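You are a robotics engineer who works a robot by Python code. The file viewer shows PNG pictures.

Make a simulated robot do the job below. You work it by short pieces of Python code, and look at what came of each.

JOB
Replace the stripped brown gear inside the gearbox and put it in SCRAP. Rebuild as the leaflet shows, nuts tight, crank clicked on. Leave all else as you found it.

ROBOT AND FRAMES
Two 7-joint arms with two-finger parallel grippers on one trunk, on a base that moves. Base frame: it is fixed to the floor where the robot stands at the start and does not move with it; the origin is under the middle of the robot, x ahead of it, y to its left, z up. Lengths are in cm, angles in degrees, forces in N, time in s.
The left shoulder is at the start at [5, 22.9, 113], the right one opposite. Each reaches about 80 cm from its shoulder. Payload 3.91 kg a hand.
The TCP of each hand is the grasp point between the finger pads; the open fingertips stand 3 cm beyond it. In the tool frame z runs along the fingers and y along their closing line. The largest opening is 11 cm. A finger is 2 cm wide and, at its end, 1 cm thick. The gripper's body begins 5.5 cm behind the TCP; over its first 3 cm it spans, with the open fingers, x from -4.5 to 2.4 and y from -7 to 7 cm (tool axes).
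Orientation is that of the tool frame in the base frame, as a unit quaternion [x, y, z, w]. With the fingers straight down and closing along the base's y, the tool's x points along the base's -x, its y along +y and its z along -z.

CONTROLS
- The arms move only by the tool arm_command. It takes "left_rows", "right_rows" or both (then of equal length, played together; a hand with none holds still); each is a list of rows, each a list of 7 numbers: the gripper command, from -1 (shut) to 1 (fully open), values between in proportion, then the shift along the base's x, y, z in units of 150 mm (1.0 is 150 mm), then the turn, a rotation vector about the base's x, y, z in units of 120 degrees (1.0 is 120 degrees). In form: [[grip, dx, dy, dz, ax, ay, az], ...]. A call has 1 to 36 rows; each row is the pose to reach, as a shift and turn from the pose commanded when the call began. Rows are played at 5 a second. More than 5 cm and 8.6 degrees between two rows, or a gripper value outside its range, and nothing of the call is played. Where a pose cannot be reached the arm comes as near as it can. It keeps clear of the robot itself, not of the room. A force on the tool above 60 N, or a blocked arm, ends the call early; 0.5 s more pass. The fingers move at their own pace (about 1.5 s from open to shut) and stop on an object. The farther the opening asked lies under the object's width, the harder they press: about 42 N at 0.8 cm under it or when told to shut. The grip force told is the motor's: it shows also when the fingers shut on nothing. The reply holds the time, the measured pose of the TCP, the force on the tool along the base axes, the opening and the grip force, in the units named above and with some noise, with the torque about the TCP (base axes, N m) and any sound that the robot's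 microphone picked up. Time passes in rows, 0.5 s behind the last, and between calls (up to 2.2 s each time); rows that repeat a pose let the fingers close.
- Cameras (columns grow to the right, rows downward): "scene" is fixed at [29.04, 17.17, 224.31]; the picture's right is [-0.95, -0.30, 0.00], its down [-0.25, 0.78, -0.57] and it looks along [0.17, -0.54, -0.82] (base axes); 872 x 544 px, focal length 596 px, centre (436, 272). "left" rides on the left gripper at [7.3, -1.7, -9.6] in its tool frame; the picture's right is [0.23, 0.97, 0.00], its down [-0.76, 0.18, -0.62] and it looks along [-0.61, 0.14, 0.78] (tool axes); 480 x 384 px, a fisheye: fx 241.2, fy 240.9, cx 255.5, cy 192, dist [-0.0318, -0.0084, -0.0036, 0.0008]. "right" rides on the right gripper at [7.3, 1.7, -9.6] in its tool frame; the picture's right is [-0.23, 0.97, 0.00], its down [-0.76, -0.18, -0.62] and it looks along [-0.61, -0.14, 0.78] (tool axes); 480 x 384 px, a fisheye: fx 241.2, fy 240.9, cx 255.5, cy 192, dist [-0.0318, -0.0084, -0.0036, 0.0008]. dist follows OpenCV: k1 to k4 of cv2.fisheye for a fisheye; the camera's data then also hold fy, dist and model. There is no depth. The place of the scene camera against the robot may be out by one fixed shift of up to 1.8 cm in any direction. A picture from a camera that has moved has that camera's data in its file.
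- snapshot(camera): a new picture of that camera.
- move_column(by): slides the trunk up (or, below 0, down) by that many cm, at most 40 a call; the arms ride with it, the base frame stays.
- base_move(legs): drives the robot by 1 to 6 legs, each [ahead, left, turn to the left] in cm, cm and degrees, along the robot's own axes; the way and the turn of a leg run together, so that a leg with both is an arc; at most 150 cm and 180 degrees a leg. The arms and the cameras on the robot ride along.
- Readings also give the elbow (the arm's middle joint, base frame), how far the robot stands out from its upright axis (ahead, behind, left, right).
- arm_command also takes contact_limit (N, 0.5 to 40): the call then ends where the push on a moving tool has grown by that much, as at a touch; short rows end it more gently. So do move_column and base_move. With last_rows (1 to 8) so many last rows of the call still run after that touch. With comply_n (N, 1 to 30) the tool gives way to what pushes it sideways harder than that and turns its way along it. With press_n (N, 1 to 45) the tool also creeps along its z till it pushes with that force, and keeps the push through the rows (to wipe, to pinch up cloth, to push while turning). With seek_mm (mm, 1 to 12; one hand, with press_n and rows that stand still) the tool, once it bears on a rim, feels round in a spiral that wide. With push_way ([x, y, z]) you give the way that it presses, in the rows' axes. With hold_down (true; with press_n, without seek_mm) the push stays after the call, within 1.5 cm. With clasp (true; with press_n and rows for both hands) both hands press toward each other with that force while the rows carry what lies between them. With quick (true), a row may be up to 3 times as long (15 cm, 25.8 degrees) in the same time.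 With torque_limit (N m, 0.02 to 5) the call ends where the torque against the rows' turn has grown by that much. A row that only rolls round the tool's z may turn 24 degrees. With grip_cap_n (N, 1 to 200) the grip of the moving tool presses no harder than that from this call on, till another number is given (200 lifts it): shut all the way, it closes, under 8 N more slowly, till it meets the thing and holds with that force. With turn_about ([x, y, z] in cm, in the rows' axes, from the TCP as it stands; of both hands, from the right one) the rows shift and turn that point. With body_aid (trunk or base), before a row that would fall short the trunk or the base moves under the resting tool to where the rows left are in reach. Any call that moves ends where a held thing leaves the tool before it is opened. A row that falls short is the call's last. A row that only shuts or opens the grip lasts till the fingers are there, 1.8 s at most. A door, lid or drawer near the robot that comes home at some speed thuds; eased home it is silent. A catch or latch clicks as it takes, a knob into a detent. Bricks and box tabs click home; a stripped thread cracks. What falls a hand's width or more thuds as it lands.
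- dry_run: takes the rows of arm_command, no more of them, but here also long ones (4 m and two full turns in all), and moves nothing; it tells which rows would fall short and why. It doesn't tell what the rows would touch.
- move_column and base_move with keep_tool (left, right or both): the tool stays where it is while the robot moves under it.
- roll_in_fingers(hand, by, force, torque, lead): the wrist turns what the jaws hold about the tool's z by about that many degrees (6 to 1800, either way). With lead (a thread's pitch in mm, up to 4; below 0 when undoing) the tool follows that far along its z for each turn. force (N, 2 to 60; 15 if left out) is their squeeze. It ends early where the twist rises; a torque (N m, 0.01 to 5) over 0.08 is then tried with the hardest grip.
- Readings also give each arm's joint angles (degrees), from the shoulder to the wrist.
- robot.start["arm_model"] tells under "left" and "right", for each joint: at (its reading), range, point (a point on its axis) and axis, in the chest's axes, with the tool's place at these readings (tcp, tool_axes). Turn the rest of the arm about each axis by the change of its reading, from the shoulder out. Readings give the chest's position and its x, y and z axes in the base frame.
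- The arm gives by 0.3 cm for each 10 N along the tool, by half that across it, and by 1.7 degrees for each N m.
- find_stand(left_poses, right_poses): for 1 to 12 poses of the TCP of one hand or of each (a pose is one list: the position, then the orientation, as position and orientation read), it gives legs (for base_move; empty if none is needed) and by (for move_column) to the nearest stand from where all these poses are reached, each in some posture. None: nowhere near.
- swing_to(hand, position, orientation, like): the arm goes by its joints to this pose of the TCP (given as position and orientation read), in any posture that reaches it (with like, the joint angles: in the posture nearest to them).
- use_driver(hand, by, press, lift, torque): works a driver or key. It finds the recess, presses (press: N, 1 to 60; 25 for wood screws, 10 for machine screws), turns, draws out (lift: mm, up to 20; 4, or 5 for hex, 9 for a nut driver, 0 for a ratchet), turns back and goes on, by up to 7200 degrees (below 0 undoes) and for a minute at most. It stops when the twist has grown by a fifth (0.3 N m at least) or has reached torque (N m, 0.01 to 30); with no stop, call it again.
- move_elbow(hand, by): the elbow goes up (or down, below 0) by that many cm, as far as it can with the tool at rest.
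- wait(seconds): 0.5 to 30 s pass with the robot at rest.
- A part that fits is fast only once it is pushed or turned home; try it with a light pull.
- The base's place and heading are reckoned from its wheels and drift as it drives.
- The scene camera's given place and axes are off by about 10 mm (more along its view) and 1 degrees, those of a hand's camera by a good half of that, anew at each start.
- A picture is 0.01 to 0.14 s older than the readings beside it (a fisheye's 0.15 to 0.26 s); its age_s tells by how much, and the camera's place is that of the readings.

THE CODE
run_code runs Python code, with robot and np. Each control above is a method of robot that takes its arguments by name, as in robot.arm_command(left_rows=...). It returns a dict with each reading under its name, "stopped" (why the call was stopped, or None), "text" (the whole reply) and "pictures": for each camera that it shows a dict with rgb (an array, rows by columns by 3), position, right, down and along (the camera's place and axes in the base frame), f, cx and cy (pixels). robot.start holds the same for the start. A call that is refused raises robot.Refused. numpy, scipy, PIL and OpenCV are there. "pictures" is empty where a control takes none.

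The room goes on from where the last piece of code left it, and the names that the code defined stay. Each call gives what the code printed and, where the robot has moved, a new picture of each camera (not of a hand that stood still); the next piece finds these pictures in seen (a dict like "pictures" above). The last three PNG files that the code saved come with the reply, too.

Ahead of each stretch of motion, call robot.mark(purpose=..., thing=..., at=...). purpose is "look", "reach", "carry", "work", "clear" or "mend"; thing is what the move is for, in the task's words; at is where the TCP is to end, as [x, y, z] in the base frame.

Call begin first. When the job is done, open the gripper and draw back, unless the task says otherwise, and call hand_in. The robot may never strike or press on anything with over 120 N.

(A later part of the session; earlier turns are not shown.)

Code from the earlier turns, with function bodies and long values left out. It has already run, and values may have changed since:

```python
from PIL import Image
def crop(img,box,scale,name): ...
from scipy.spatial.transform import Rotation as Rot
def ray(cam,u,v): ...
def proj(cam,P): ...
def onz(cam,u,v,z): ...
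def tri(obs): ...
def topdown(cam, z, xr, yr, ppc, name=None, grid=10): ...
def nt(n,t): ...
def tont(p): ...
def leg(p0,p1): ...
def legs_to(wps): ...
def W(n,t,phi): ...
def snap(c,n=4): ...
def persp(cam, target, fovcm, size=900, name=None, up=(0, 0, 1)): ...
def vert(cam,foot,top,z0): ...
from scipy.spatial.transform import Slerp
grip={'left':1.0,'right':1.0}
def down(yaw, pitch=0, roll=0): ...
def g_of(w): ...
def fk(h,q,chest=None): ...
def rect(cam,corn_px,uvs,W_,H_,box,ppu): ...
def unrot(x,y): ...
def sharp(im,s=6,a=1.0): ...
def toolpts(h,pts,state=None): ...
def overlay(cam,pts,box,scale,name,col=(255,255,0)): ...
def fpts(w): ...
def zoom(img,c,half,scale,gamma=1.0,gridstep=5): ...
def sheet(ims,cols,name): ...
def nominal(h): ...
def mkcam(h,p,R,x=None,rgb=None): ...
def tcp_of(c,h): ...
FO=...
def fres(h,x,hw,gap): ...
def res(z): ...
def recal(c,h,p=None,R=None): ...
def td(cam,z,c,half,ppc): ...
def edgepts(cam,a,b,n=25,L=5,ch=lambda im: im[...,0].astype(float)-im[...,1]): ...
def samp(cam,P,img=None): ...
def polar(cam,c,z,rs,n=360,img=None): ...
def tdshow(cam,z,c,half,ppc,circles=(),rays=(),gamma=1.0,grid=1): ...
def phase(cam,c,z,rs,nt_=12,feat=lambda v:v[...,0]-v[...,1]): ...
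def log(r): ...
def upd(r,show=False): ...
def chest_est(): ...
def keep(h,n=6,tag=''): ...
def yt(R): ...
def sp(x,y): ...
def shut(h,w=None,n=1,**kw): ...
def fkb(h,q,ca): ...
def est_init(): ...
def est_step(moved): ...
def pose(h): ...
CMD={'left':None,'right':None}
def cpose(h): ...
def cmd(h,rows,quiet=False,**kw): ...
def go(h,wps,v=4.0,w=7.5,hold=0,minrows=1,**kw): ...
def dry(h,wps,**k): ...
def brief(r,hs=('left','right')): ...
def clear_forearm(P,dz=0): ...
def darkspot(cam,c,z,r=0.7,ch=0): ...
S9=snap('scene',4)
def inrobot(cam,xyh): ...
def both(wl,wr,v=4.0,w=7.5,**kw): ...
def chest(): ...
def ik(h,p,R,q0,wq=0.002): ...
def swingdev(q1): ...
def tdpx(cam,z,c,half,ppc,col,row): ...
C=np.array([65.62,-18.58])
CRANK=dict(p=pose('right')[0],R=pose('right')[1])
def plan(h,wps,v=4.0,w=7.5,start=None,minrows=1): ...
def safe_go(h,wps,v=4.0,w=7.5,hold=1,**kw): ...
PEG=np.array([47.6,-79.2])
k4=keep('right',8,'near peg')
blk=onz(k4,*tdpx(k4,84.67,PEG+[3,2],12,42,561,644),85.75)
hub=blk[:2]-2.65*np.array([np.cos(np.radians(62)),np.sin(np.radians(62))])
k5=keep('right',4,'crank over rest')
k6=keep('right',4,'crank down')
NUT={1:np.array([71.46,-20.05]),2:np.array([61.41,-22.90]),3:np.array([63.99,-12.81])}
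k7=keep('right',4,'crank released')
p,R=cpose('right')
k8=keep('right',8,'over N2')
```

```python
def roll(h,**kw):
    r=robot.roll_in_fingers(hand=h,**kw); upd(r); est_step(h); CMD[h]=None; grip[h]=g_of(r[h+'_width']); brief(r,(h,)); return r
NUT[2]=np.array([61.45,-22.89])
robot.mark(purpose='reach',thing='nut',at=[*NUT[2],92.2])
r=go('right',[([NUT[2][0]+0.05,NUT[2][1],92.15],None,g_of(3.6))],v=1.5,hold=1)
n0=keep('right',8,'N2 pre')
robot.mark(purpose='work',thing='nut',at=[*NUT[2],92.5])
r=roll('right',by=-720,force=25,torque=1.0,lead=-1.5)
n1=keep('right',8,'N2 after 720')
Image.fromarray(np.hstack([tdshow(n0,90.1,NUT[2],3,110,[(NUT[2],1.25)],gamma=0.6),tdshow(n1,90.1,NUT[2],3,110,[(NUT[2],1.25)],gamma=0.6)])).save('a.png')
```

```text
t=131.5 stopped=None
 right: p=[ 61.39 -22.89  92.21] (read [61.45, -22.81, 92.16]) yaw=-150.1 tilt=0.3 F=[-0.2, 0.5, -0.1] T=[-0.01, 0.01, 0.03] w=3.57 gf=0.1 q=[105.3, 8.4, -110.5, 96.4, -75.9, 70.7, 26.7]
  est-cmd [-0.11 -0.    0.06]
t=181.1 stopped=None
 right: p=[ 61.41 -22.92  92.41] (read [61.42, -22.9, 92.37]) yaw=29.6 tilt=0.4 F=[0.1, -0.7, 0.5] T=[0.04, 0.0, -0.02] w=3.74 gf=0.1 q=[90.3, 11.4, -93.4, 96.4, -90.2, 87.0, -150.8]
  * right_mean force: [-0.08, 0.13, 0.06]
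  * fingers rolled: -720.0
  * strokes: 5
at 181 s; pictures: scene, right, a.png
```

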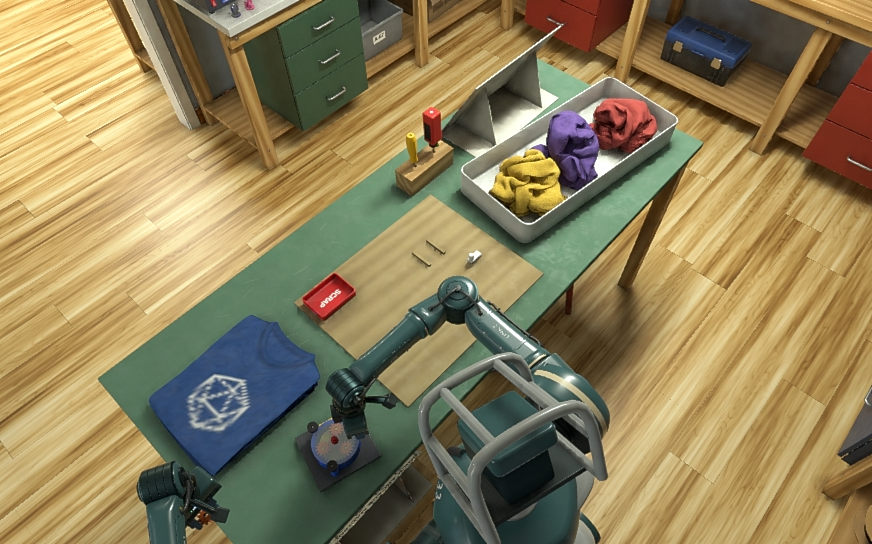

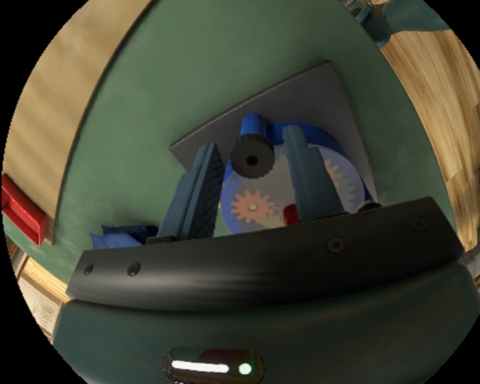

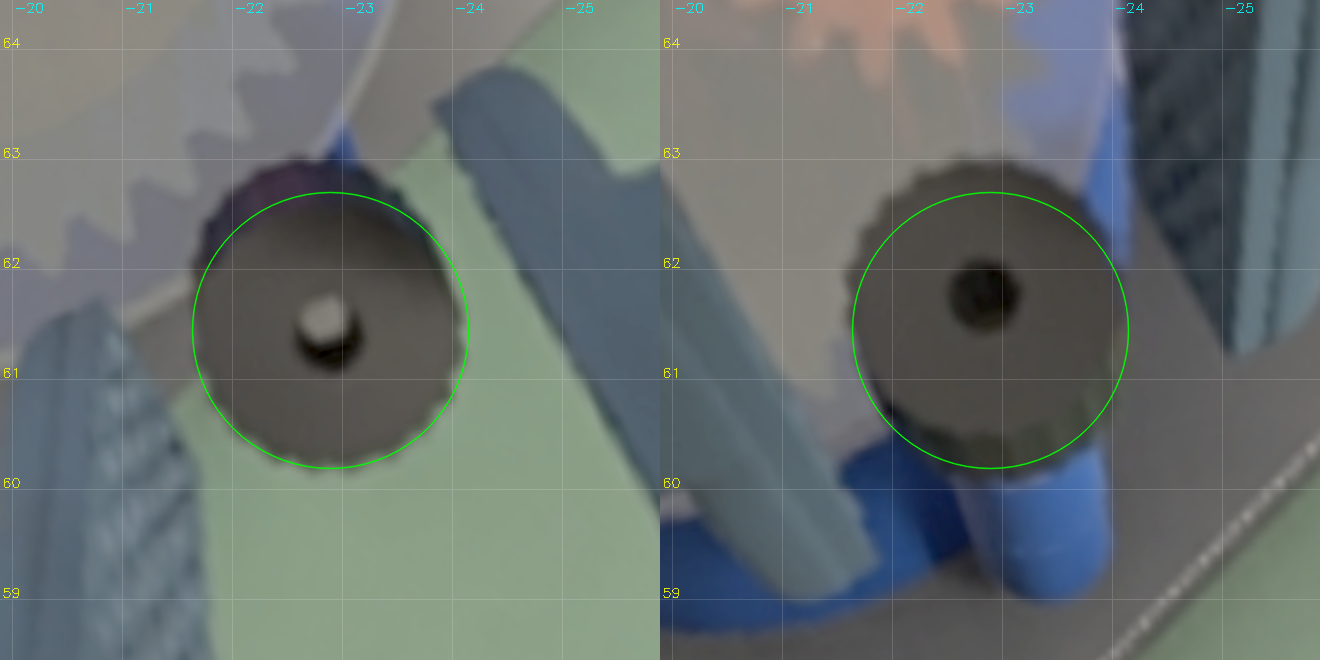

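```python
a=darkspot(n0,NUT[2],90.1,0.5); b=darkspot(n1,[61.76,-22.83],90.1,0.55); print(a,b,n1['position'],n0['position'])
robot.mark(purpose='work',thing='nut',at=[*NUT[2],93.4])
r=roll('right',by=-1300,force=20,lead=-2.5)
n2=keep('right',8,'N2 after')
Image.fromarray(tdshow(n2,91.1,NUT[2],3,110,[(NUT[2],1.25)],gamma=0.6)).save('a.png')
```

```text
(array([ 61.269, -22.916,  90.1  ]), np.float64(0.23147821533412477)) (array([ 61.759, -22.839,  90.1  ]), np.float64(0.3217749717155777)) [ 54.949 -24.525 101.811] [ 67.88  -21.228 101.581]
t=249.3 stopped=it has come off its thread and is still held
 right: p=[ 61.43 -22.81  93.5 ] (read [61.48, -22.92, 93.47]) yaw=29.7 tilt=0.5 F=[-0.3, -0.9, -0.1] T=[0.01, 0.02, -0.02] w=2.34 gf=20.5 q=[88.8, 11.6, -89.8, 96.9, -91.7, 90.0, -150.6]
  * fingers rolled: -900.0
  * strokes: 6
at 249 s; pictures: scene, right, a.png
```

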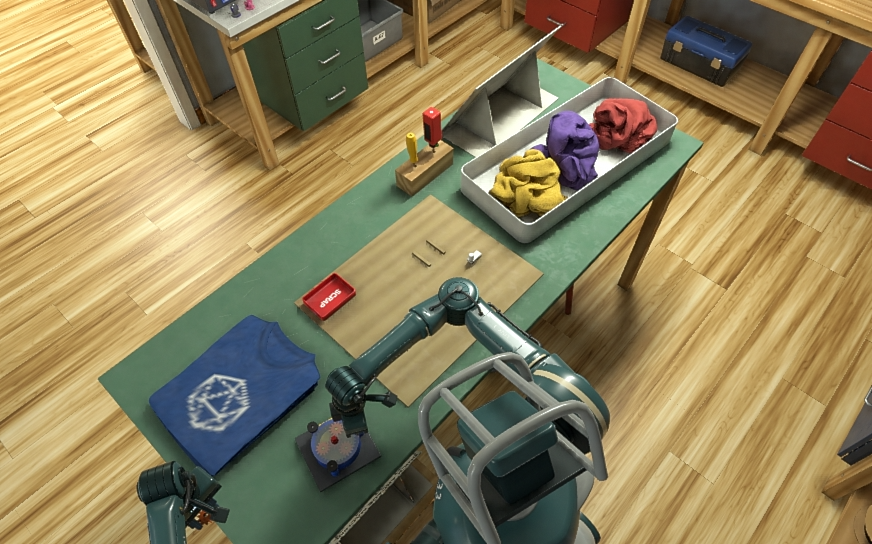

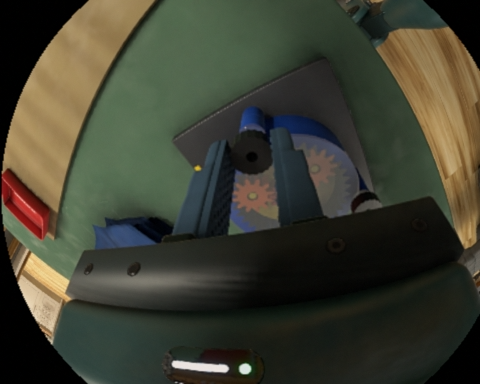

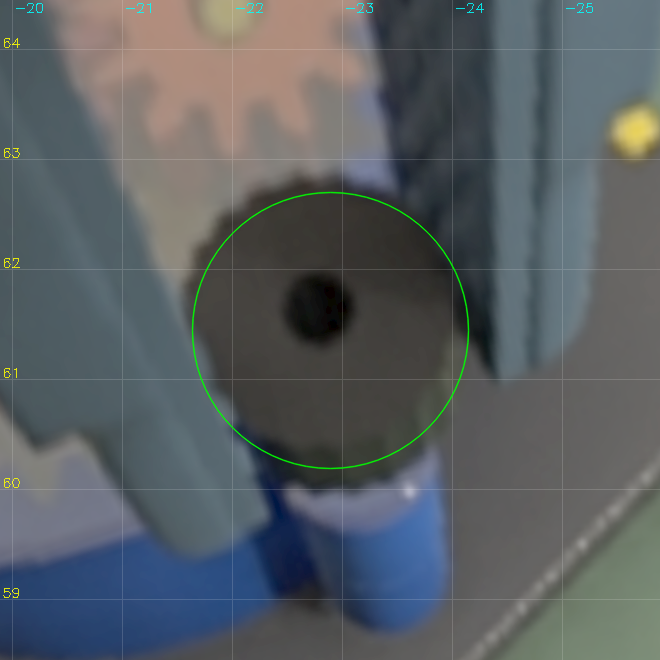

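```python
M0=np.array([52.8,-32.4]); Ma=np.array([-0.473,-0.881]); Mb=np.array([0.881,-0.473])
def mat(a,b): return M0+a*Ma+b*Mb
REST={}
def setdown(h,xy,z0,z1,lim=3,v=0.15):
    r=go(h,[([*xy,z1],None,None)],v=v,contact_limit=lim); return r
def nut_away(i,spot):
    robot.mark(purpose='carry',thing='nut',at=[*spot,88])
    p,R=cpose('right'); y0=yt(R)[0]
    r=safe_go('right',[(p+[0,0,2.2],None,None),([*(0.3*p[:2]+0.7*spot),96],down(-40),None),([*spot,91],down(-60),None),([*spot,88.6],None,None)],v=3.5,hold=0)
    r=setdown('right',spot,88.6,87.3)
    REST['nut%d'%i]=dict(p=pose('right')[0],yaw=-60,xy=spot)
    return r
r=nut_away(2,mat(3,3.2))
n3=keep('right',6,'nut2 down')
if r['stopped']:
    robot.mark(purpose='clear',thing='nut',at=[*mat(3,3.2),93])
    shut('right',3.8,1,quiet=True)
    n4=keep('right',6,'nut2 released')
    robot.mark(purpose='reach',thing='nut',at=[*NUT[1],92.2])
    p,R=cpose('right')
    r=safe_go('right',[(p+[0,0,3],None,None),([60,-30,96],down(-100),None),([*NUT[1],96],down(-145),None),([*NUT[1],94.5],down(-150),None)],v=3.5)
    n5=keep('right',8,'over N1')
    Image.fromarray(np.hstack([zoom(n3['rgb'],(255,150),45,6,0.6),zoom(n4['rgb'],(255,150),45,6,0.6)])).save('a.png')
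    Image.fromarray(np.hstack([tdshow(n5,90.1,NUT[1],3,110,[(NUT[1],1.2)],gamma=0.6),tdshow(n5,88.75,NUT[2],3,110,[(NUT[2],0.3)],gamma=0.6)])).save('b.png')
```

```text
t=252.7 stopped=None
 right: p=[ 54.22 -36.64  88.68] (read [54.28, -36.78, 88.68]) yaw=-60.1 tilt=0.1 F=[-0.3, -0.5, 1.1] T=[0.01, 0.02, 0.03] w=2.31 gf=0.1 q=[82.7, 39.9, -91.8, 113.5, -97.7, 86.2, -72.2]
  est-cmd [ 0.02 -0.08  0.08]
t=255.3 stopped=stopped in row 10 (right hand): the force on the tool changed by as much as was asked; the commanded pose now lies on the row's line, as far along as the tool got
 right: p=[ 54.23 -36.52  87.64] (read [54.18, -36.71, 87.53]) yaw=-60.0 tilt=0.1 F=[-0.3, 0.7, 0.3] T=[0.02, -0.04, -0.01] w=2.31 gf=0.0 q=[82.6, 39.6, -93.5, 113.2, -98.5, 84.6, -72.1]
t=259.2 stopped=None
 right: p=[ 71.47 -20.17  94.36] (read [71.5, -20.15, 94.44]) yaw=-150.2 tilt=0.3 F=[-0.3, -0.4, -0.5] T=[0.01, 0.02, 0.01] w=3.82 gf=0.1 q=[89.4, -5.7, -88.3, 63.2, -91.1, 91.5, 12.8]
  est-cmd [ 0.01 -0.12 -0.14]
at 259 s; pictures: scene, right, a.png, b.png
```

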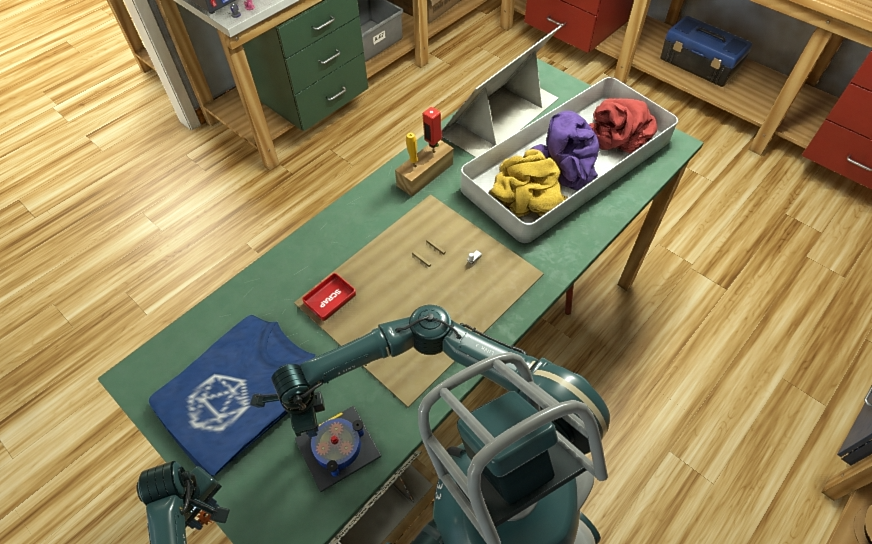

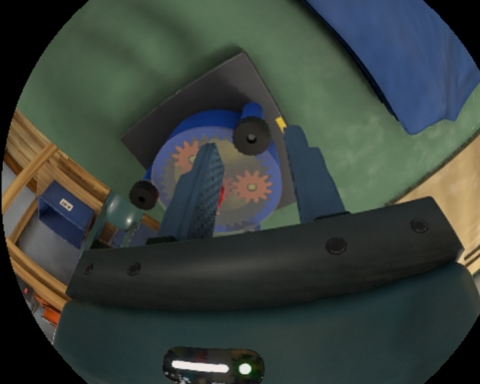

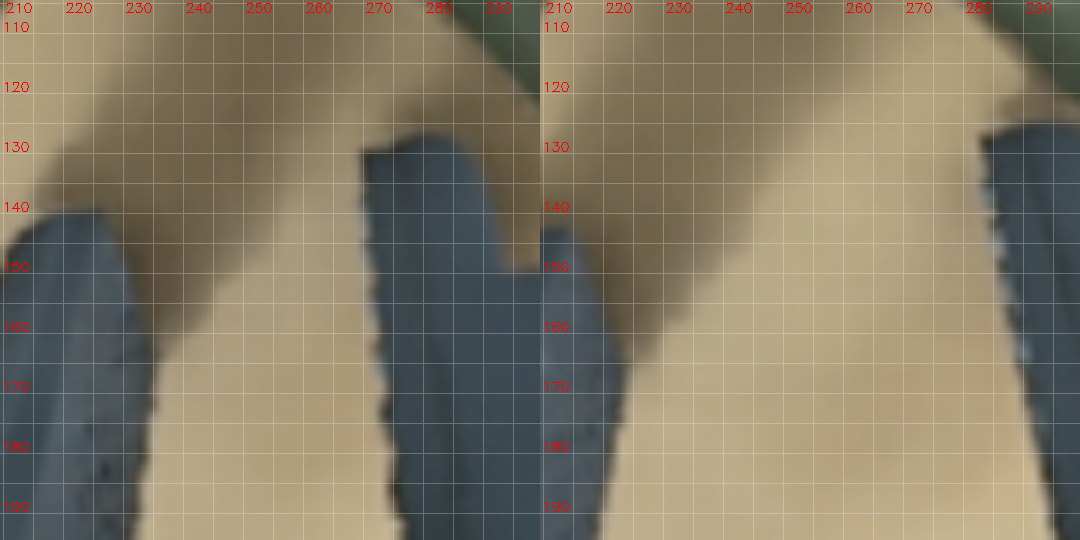

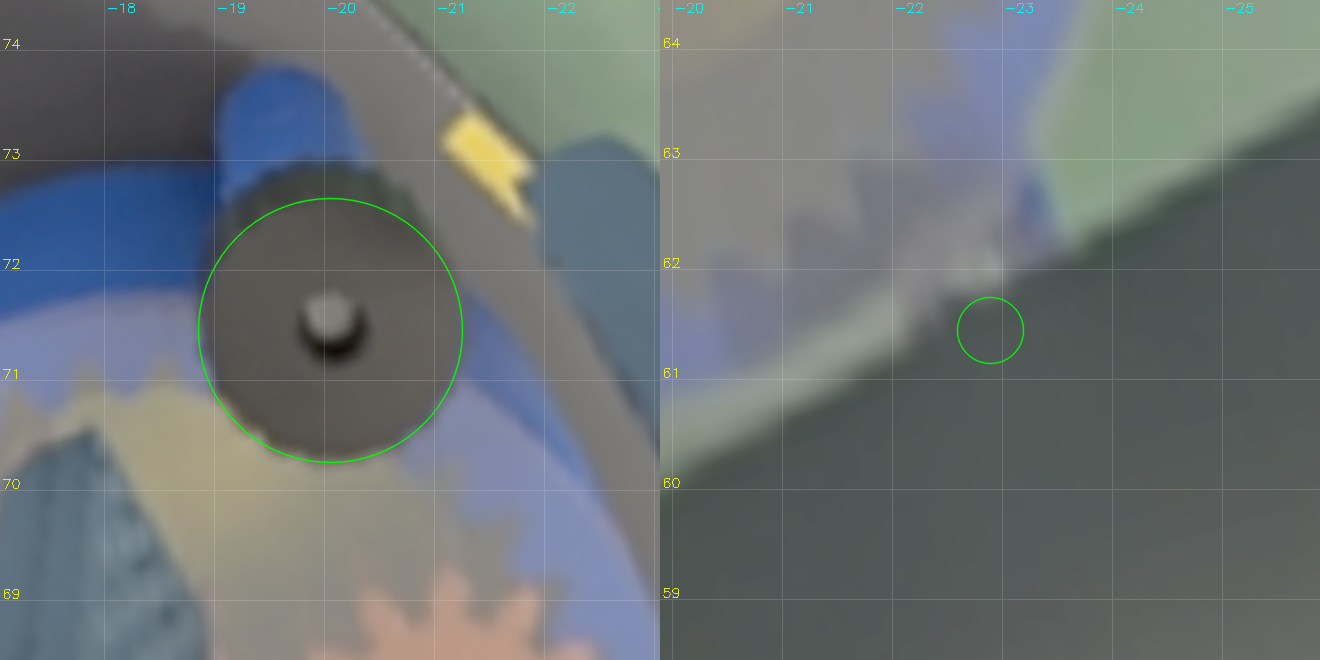

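```python
def roll(h,**kw):
    r=robot.roll_in_fingers(hand=h,**kw); upd(r); est_step(h); CMD[h]=None
    grip[h]=-1.0 if r[h+'_grasp_force']>3 else g_of(r[h+'_width']); brief(r,(h,)); return r
S10=snap('scene',6); lp=keep('left',8,'park')
Image.fromarray(np.hstack([zoom(S9['rgb'],(345,440),40,9,gridstep=0),zoom(S10['rgb'],(345,440),40,9,gridstep=0)])).save('a.png')
persp(lp,[*C,89],18,800,'b.png');
```

```text
at 259 s; pictures: a.png, b.png
```

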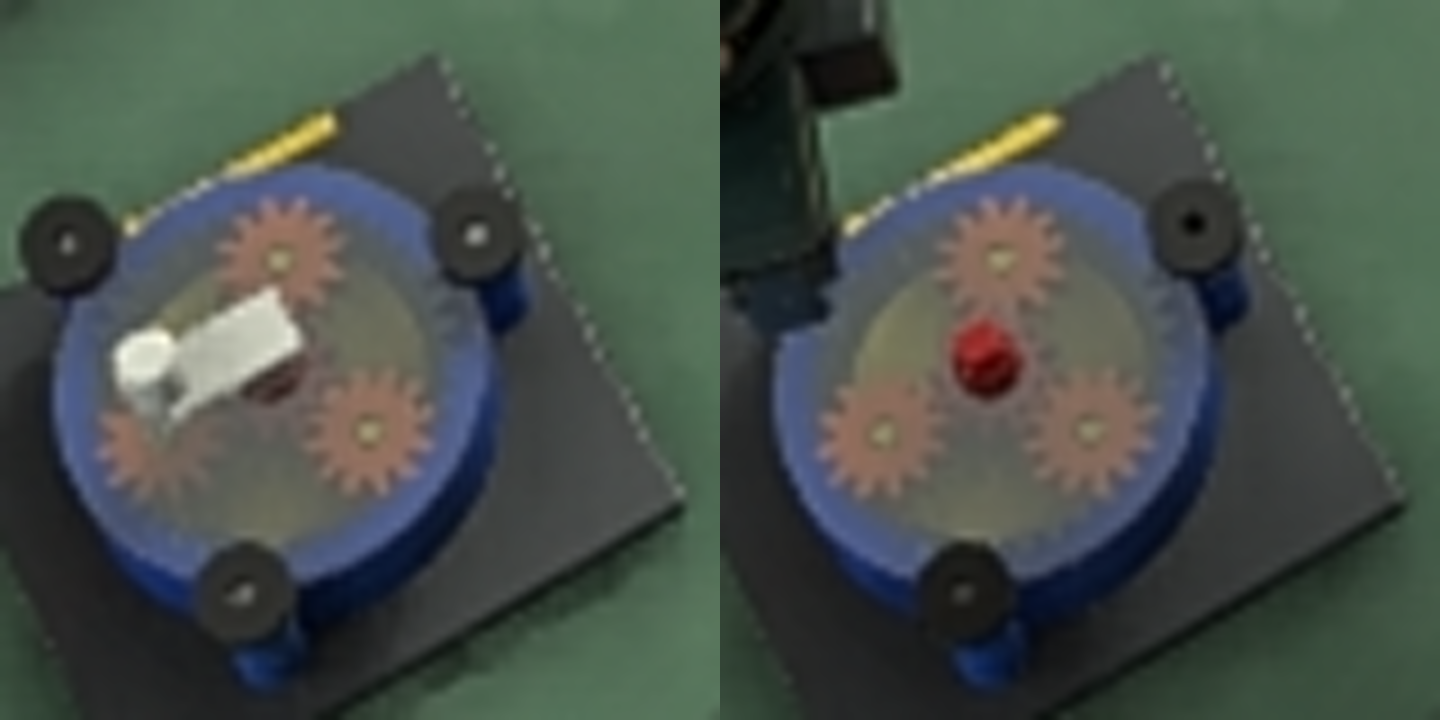

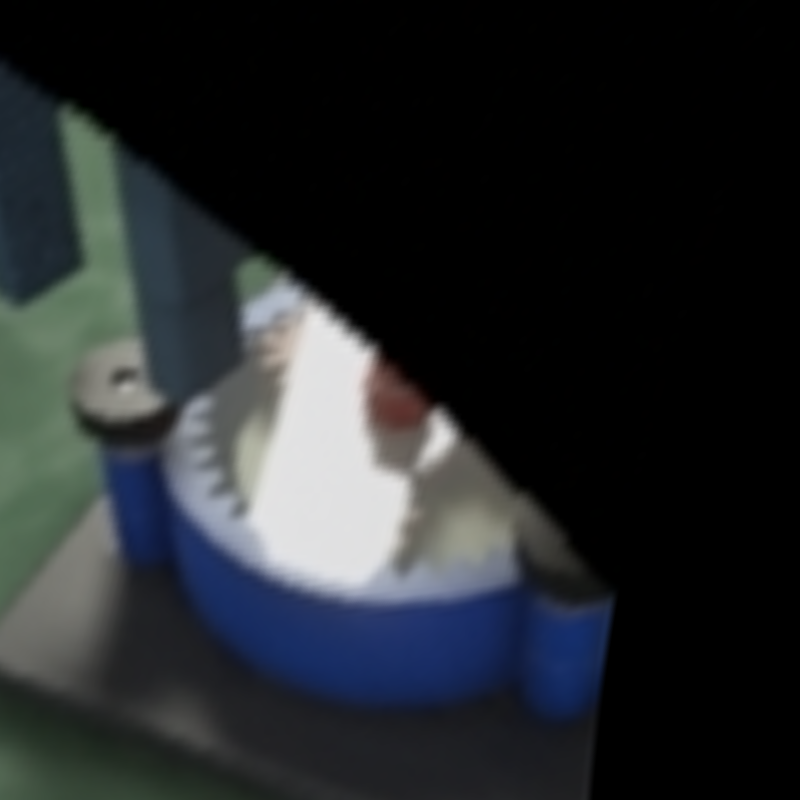

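```python
NUT[1]=np.array([71.46,-20.06])
robot.mark(purpose='reach',thing='nut',at=[*NUT[1],92.25])
r=go('right',[([NUT[1][0],NUT[1][1]+0.07,92.38],None,None)],v=1.5,hold=1)
robot.mark(purpose='work',thing='nut',at=[*NUT[1],93.6])
r=roll('right',by=-1800,force=20,torque=1.0,lead=-2.5)
n6=keep('right',8,'N1 after')
Image.fromarray(tdshow(n6,91.4,NUT[1],3,100,[(NUT[1],1.2)],gamma=0.6)).save('a.png')
```

```text
t=260.0 stopped=None
 right: p=[ 71.4  -20.02  92.22] (read [71.46, -20.12, 92.38]) yaw=-149.9 tilt=0.4 F=[0.3, 0.6, 1.0] T=[0.0, 0.0, 0.01] w=3.82 gf=0.0 q=[87.4, -5.8, -89.6, 63.2, -92.3, 89.6, 12.7]
  est-cmd [-0.06 -0.03 -0.16]
t=322.9 stopped=None
 right: p=[ 71.46 -19.94  92.89] (read [71.48, -20.04, 93.03]) yaw=9.9 tilt=0.5 F=[0.2, -0.9, -1.2] T=[0.03, -0.02, -0.01] w=3.76 gf=0.1 q=[90.0, -6.1, -92.4, 63.3, -89.3, 88.2, -146.7]
  * right_mean force: [-0.12, 0.04, -0.04]
  * fingers rolled: -880.0
  * strokes: 6
at 323 s; pictures: scene, right, a.png
```

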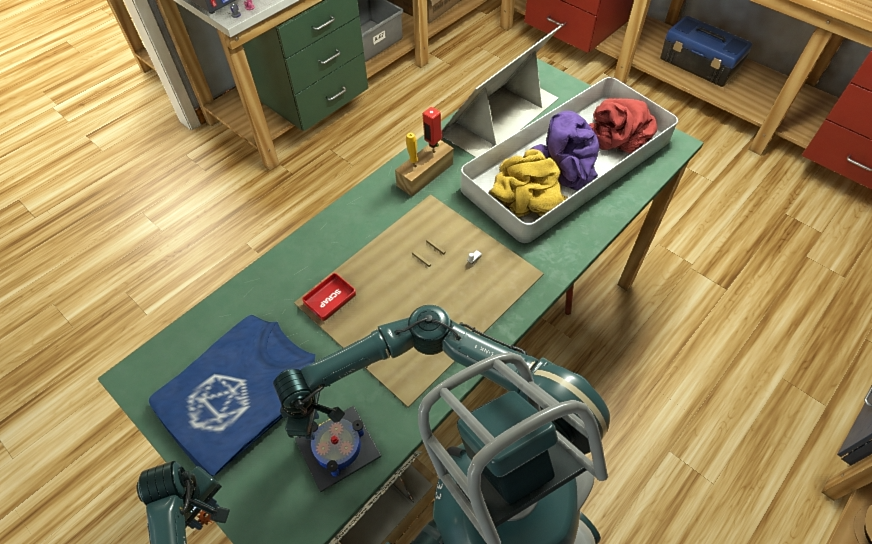

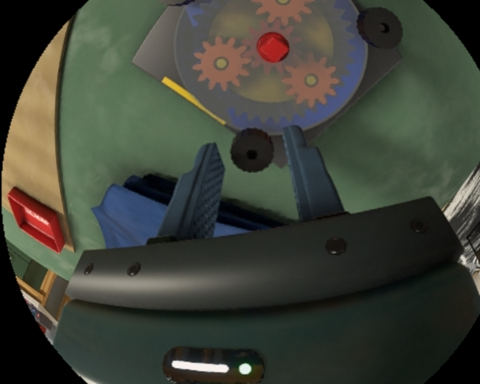

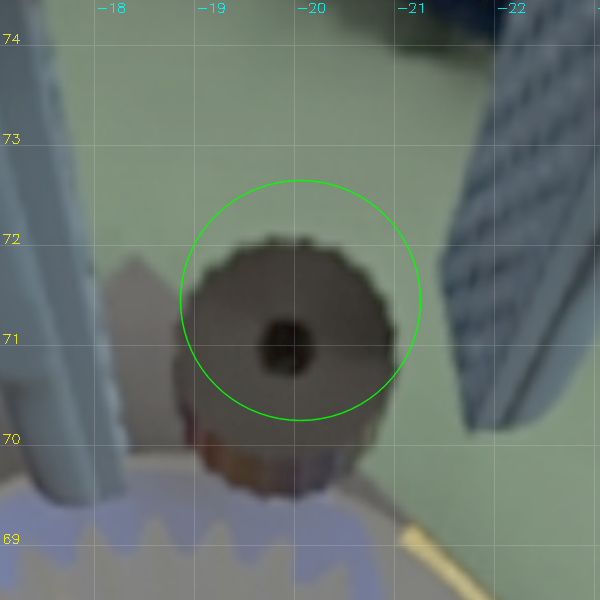

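```python
robot.mark(purpose='work',thing='nut',at=[*NUT[1],93.6])
r=roll('right',by=-1080,force=20,lead=-2.0)
n6=keep('right',8,'N1 after')
Image.fromarray(tdshow(n6,91.4,NUT[1],3,100,[(NUT[1],1.2)],gamma=0.6)).save('a.png')
```

```text
t=378.7 stopped=it has come off its thread and is still held
 right: p=[ 71.46 -20.    93.71] (read [71.52, -20.03, 93.72]) yaw=9.7 tilt=0.2 F=[-0.6, 0.5, -0.2] T=[-0.02, -0.01, 0.01] w=2.37 gf=20.0 q=[91.0, -5.7, -92.1, 63.7, -88.3, 88.4, -146.6]
  * fingers rolled: -720.0
  * strokes: 5
at 379 s; pictures: scene, right, a.png
```

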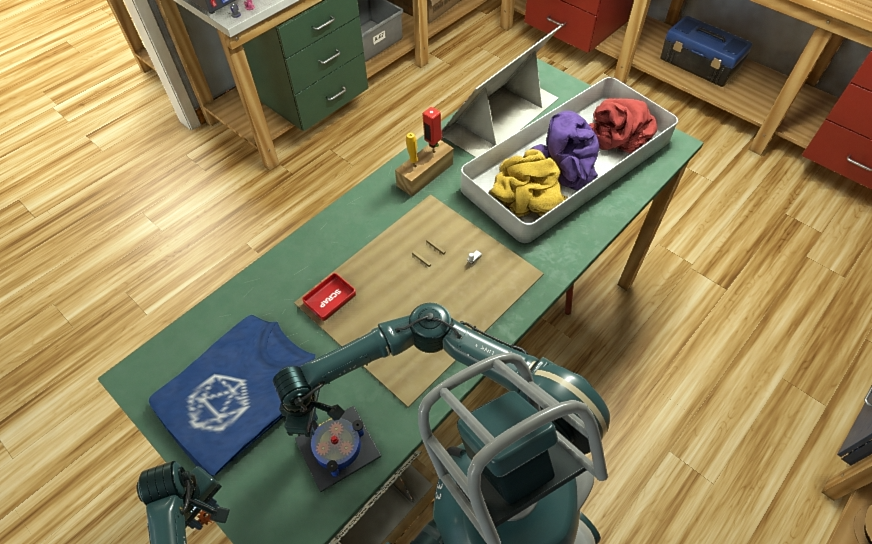

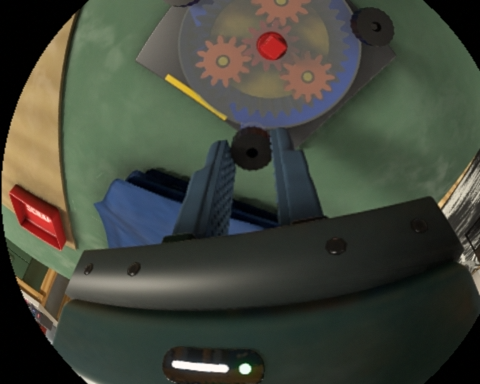

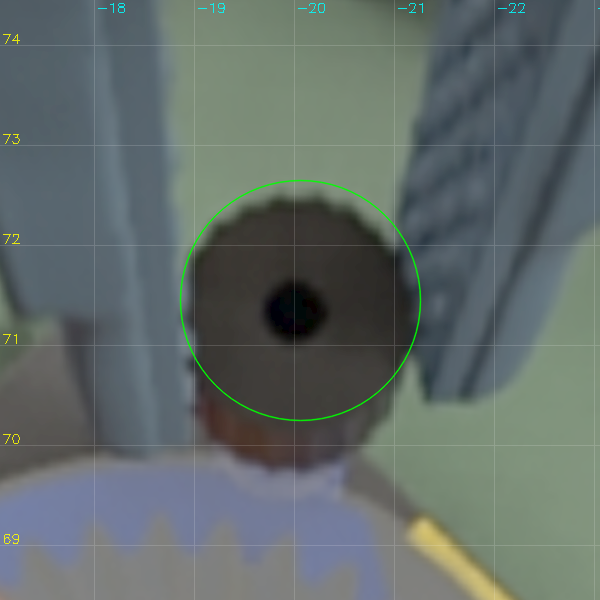

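```python
def nut_away(i,spot,z0=89.2):
    robot.mark(purpose='carry',thing='nut',at=[*spot,88.3])
    p,R=cpose('right')
    r=safe_go('right',[(p+[0,0,2.2],None,None),([*(0.3*p[:2]+0.7*spot),96],down(-45),None),([*spot,91],down(-60),None),([*spot,z0],None,None)],v=3.5,hold=0)
    assert r['right_grasp_force']>10 and r['right_width']>2.2
    r=setdown('right',spot,z0,87.4)
    REST['nut%d'%i]=dict(p=pose('right')[0],yaw=-60,xy=spot)
    assert r['stopped']
    robot.mark(purpose='clear',thing='nut',at=[*spot,92])
    shut('right',3.8,1,quiet=True)
    REST['nut%d'%i]['cam']=keep('right',6,'nut released')
    return r
print(grip)
r=nut_away(1,mat(2.8,16))
robot.mark(purpose='mend',thing='nut',at=[*NUT[2],93.2])
p,R=cpose('right')
r=safe_go('right',[(p+[0,0,3],None,None),([63,-30,96.5],None,None),([*NUT[2],96.3],None,None),([*NUT[2],95.2],None,None)],v=3.5)
n7=keep('right',8,'over loose N2')
Image.fromarray(np.hstack([tdshow(REST['nut1']['cam'],85.9,REST['nut1']['xy'],3,100,[(REST['nut1']['xy'],1.2)],gamma=0.6),tdshow(n7,91.0,NUT[2],3,100,[(NUT[2],1.2)],gamma=0.6)])).save('a.png')
```

```text
{'left': -1.0, 'right': -1.0}
t=381.7 stopped=None
 right: p=[ 65.59 -42.46  89.13] (read [65.68, -42.52, 89.28]) yaw=-59.8 tilt=0.1 F=[-0.6, -0.5, -0.6] T=[-0.02, -0.02, 0.01] w=2.31 gf=41.1 q=[87.2, 28.1, -94.6, 80.8, -91.5, 83.9, -93.6]
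  est-cmd [ 0.02 -0.02 -0.07]
t=384.1 stopped=stopped in row 10 (right hand): the force on the tool changed by as much as was asked; the commanded pose now lies on the row's line, as far along as the tool got
 right: p=[ 65.62 -42.5   88.28] (read [65.64, -42.59, 88.32]) yaw=-59.9 tilt=0.2 F=[0.3, 0.5, 0.7] T=[0.0, 0.01, -0.03] w=2.31 gf=40.8 q=[86.3, 27.9, -94.9, 80.3, -92.1, 83.1, -93.7]
t=387.0 stopped=None
 right: p=[ 61.33 -22.77  95.25] (read [61.42, -22.79, 95.18]) yaw=-59.8 tilt=0.1 F=[-0.1, -0.4, -0.2] T=[0.02, -0.02, 0.04] w=3.84 gf=0.0 q=[92.6, 11.5, -90.6, 96.6, -87.4, 89.7, -61.4]
  est-cmd [-0.12  0.12  0.05]
at 387 s; pictures: scene, right, a.png
```

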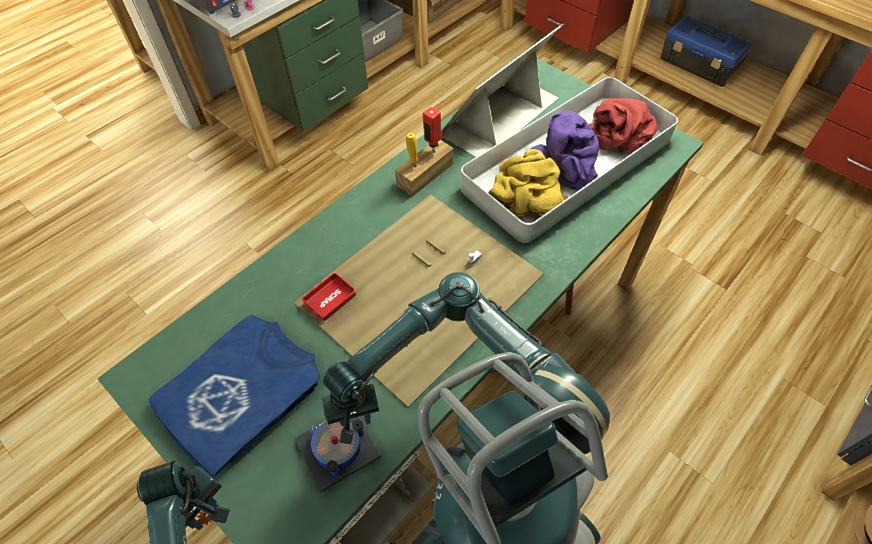

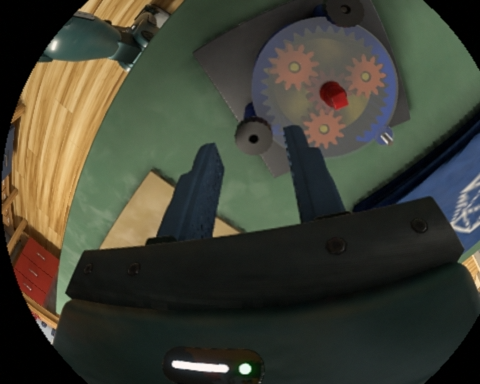

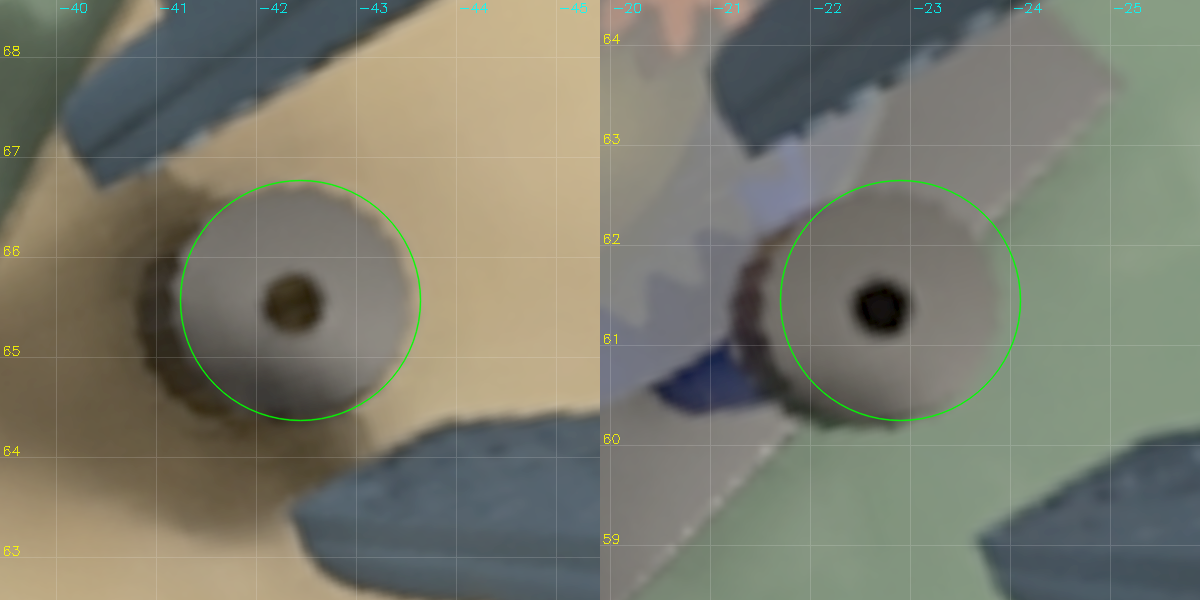

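```python
robot.mark(purpose='mend',thing='nut',at=[*NUT[2],93.0])
r=go('right',[([NUT[2][0]+0.08,NUT[2][1]-0.05,92.9],None,None)],v=1.5)
r=shut('right',None,2,grip_cap_n=22)
p,R=cpose('right')
r=go('right',[(p+[0,0,1.0],None,None)],v=0.3,contact_limit=5)
assert not r['stopped']
r=nut_away(2,mat(2.8,9.6),89.0)
robot.mark(purpose='reach',thing='nut',at=[*NUT[3],92.25])
p,R=cpose('right')
r=safe_go('right',[(p+[0,0,3],None,None),([62,-28,96.5],down(-100),None),([*NUT[3],96],down(-145),None),([*NUT[3],94.5],down(-150),None)],v=3.5)
n8=keep('right',8,'over N3')
Image.fromarray(np.hstack([tdshow(REST['nut2']['cam'],85.75,REST['nut2']['xy'],3,100,[(REST['nut2']['xy'],1.2)],gamma=0.6),tdshow(n8,90.1,NUT[3],3,100,[(NUT[3],1.2)],gamma=0.6)])).save('a.png')
```

```text
t=387.8 stopped=None
 right: p=[ 61.47 -22.92  92.95] (read [61.55, -22.87, 92.94]) yaw=-59.8 tilt=0.1 F=[-0.3, -0.1, -1.0] T=[-0.03, -0.03, 0.0] w=3.84 gf=0.1 q=[90.5, 11.5, -92.4, 96.3, -89.7, 87.8, -61.7]
  est-cmd [-0.06  0.02  0.05]
t=389.2 stopped=None
 right: p=[ 61.51 -22.9   93.02] (read [61.54, -22.87, 92.94]) yaw=-59.8 tilt=0.0 F=[-0.6, -0.8, 0.0] T=[-0.03, -0.04, -0.02] w=2.32 gf=19.6 q=[90.5, 11.5, -92.4, 96.3, -89.8, 87.7, -61.6]
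  * right_mean force: [-0.23, -0.1, 0.0]
  est-cmd [-0.02  0.04  0.12]
t=390.3 stopped=stopped in row 3 (right hand): the force on the tool changed by as much as was asked; the commanded pose now lies on the row's line, as far along as the tool got
 right: p=[ 61.49 -22.93  92.97] (read [61.56, -22.88, 92.96]) yaw=-59.8 tilt=0.1 F=[0.4, -0.6, 0.1] T=[-0.01, 0.0, -0.02] w=2.32 gf=20.0 q=[90.5, 11.5, -92.4, 96.3, -89.8, 87.8, -61.6]
Traceback (most recent call last):
  File "code59", line 7, in <module>
    assert not r['stopped']
           ^^^^^^^^^^^^^^^^
AssertionError
at 390 s; pictures: scene, right
```

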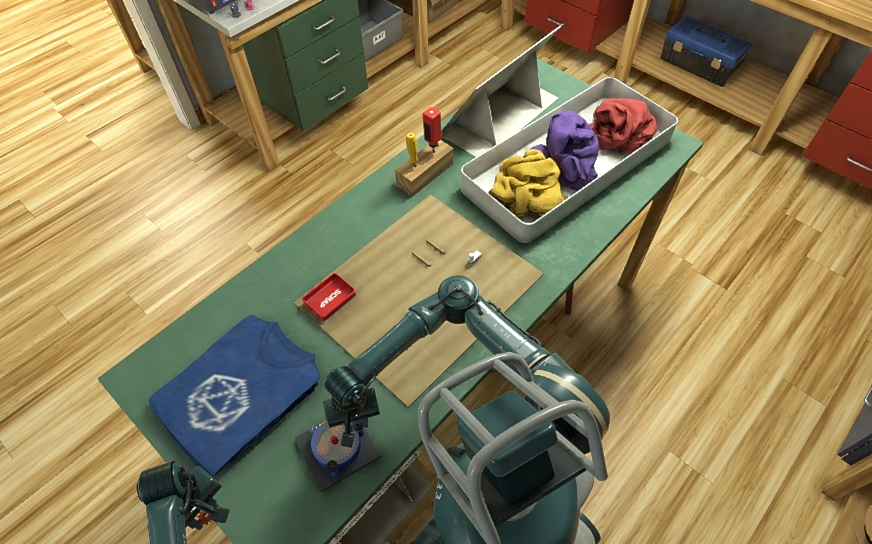

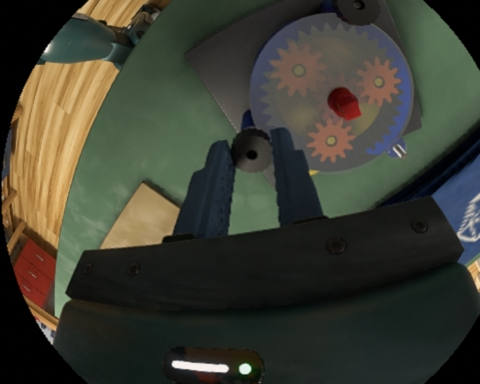

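```python
robot.mark(purpose='mend',thing='nut',at=[*NUT[2],93.5])
r=roll('right',by=-720,force=20,lead=-2.0)
assert r['stopped'] and 'come off' in r['stopped']
n9=keep('right',6,'N2 off')
r=nut_away(2,mat(2.8,9.6),89.1)
robot.mark(purpose='reach',thing='nut',at=[*NUT[3],92.25])
p,R=cpose('right')
r=safe_go('right',[(p+[0,0,3],None,None),([62,-28,96.5],down(-100),None),([*NUT[3],96],down(-145),None),([*NUT[3],94.5],down(-150),None)],v=3.5)
n8=keep('right',8,'over N3')
Image.fromarray(np.hstack([tdshow(REST['nut2']['cam'],85.75,REST['nut2']['xy'],3,100,[(REST['nut2']['xy'],1.2)],gamma=0.6),tdshow(n8,90.1,NUT[3],3,100,[(NUT[3],1.2)],gamma=0.6)])).save('a.png')
```

```text
t=407.1 stopped=it has come off its thread and is still held
 right: p=[ 61.44 -22.84  93.58] (read [61.51, -22.83, 93.66]) yaw=30.6 tilt=0.1 F=[-0.2, -0.4, -0.6] T=[0.0, 0.0, 0.01] w=2.32 gf=20.7 q=[89.8, 11.6, -90.5, 96.5, -90.2, 89.4, -151.9]
  * fingers rolled: -270.0
  * strokes: 3
t=410.5 stopped=None
 right: p=[ 59.9  -39.45  89.05] (read [60.02, -39.43, 89.15]) yaw=-60.1 tilt=0.2 F=[-0.5, 0.2, -1.5] T=[0.04, 0.0, -0.01] w=2.32 gf=20.2 q=[85.2, 34.8, -92.6, 98.5, -94.7, 85.5, -82.2]
  est-cmd [-0.04 -0.04 -0.05]
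t=413.1 stopped=stopped in row 10 (right hand): the force on the tool changed by as much as was asked; the commanded pose now lies on the row's line, as far along as the tool got
 right: p=[ 60.04 -39.45  88.17] (read [60.0, -39.58, 88.13]) yaw=-60.0 tilt=0.1 F=[-0.4, -0.2, -0.3] T=[0.01, -0.02, 0.0] w=2.32 gf=20.5 q=[84.5, 34.5, -93.9, 97.9, -95.6, 83.7, -82.4]
t=417.1 stopped=None
 right: p=[ 63.89 -12.81  94.41] (read [63.99, -12.85, 94.45]) yaw=-149.9 tilt=0.2 F=[-0.3, 0.0, 0.0] T=[-0.01, 0.0, 0.02] w=3.75 gf=0.2 q=[90.3, -6.8, -90.2, 82.0, -89.7, 90.0, 32.5]
  est-cmd [-0.1  -0.   -0.09]
at 417 s; pictures: scene, right, a.png
```

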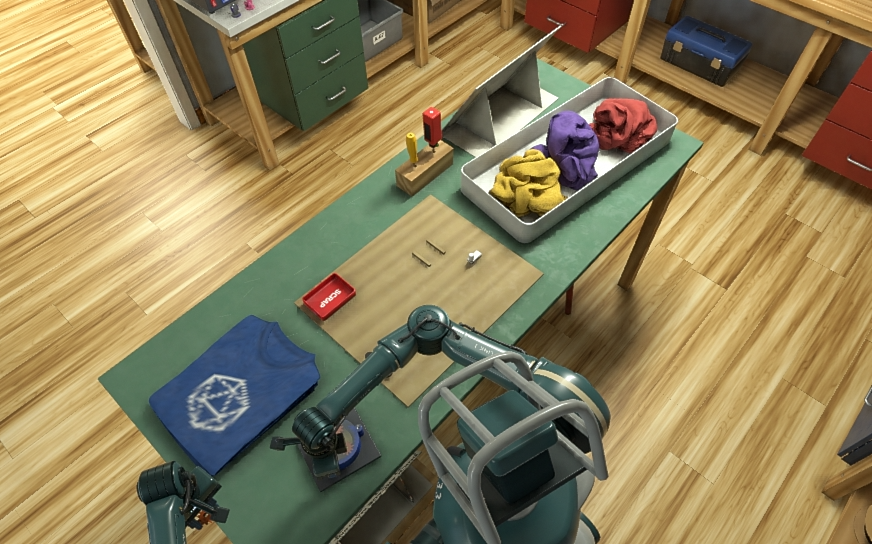

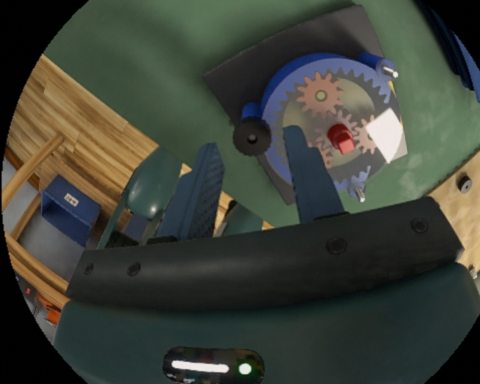

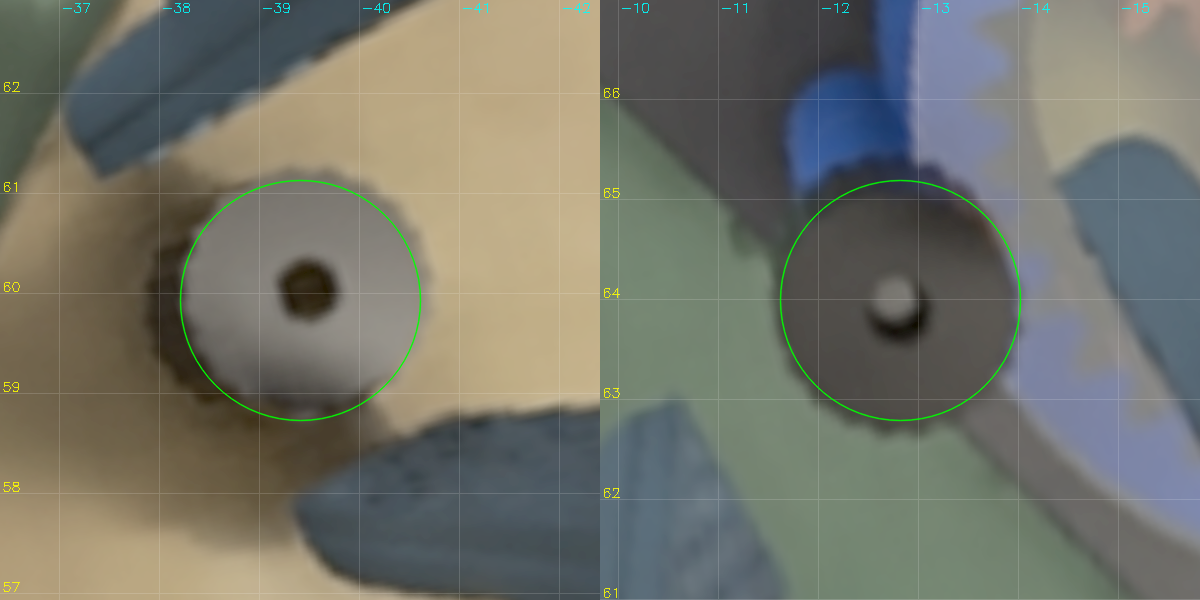

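```python
robot.mark(purpose='reach',thing='nut',at=[*NUT[3],92.25])
p,R=cpose('right')
r=go('right',[(p+[0.02,0.0,-2.2],None,None)],v=1.5,hold=1)
robot.mark(purpose='work',thing='nut',at=[*NUT[3],93.6])
r=roll('right',by=-1800,force=20,torque=1.0,lead=-1.8)
if not r['stopped']: r=roll('right',by=-1080,force=20,lead=-1.8)
n10=keep('right',8,'N3 after')
Image.fromarray(tdshow(n10,91.2,NUT[3],3,100,[(NUT[3],1.2)],gamma=0.6)).save('a.png')
```

```text
t=417.9 stopped=None
 right: p=[ 63.97 -12.8   92.21] (read [64.06, -12.72, 92.2]) yaw=-149.9 tilt=0.1 F=[-0.2, 0.6, -0.2] T=[0.01, 0.02, 0.02] w=3.75 gf=0.1 q=[88.3, -6.9, -92.1, 81.6, -91.3, 88.0, 32.2]
  est-cmd [-0.04  0.01 -0.09]
t=492.4 stopped=None
 right: p=[ 63.92 -12.81  92.66] (read [63.95, -12.89, 92.72]) yaw=29.9 tilt=0.4 F=[0.0, 0.5, -0.5] T=[0.01, 0.02, -0.01] w=3.75 gf=0.0 q=[90.3, -6.9, -93.4, 81.6, -88.8, 86.8, -147.7]
  * right_mean force: [-0.09, 0.1, 0.05]
  * fingers rolled: -1080.0
  * strokes: 7
t=534.8 stopped=it has come off its thread and is still held
 right: p=[ 64.02 -12.72  93.35] (read [64.22, -12.75, 93.37]) yaw=30.2 tilt=0.5 F=[0.0, -0.2, -0.1] T=[-0.02, 0.01, -0.02] w=2.35 gf=20.6 q=[91.0, -7.3, -92.9, 81.2, -88.4, 87.6, -148.0]
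  * fingers rolled: -540.0
  * strokes: 4
at 535 s; pictures: scene, right, a.png
```

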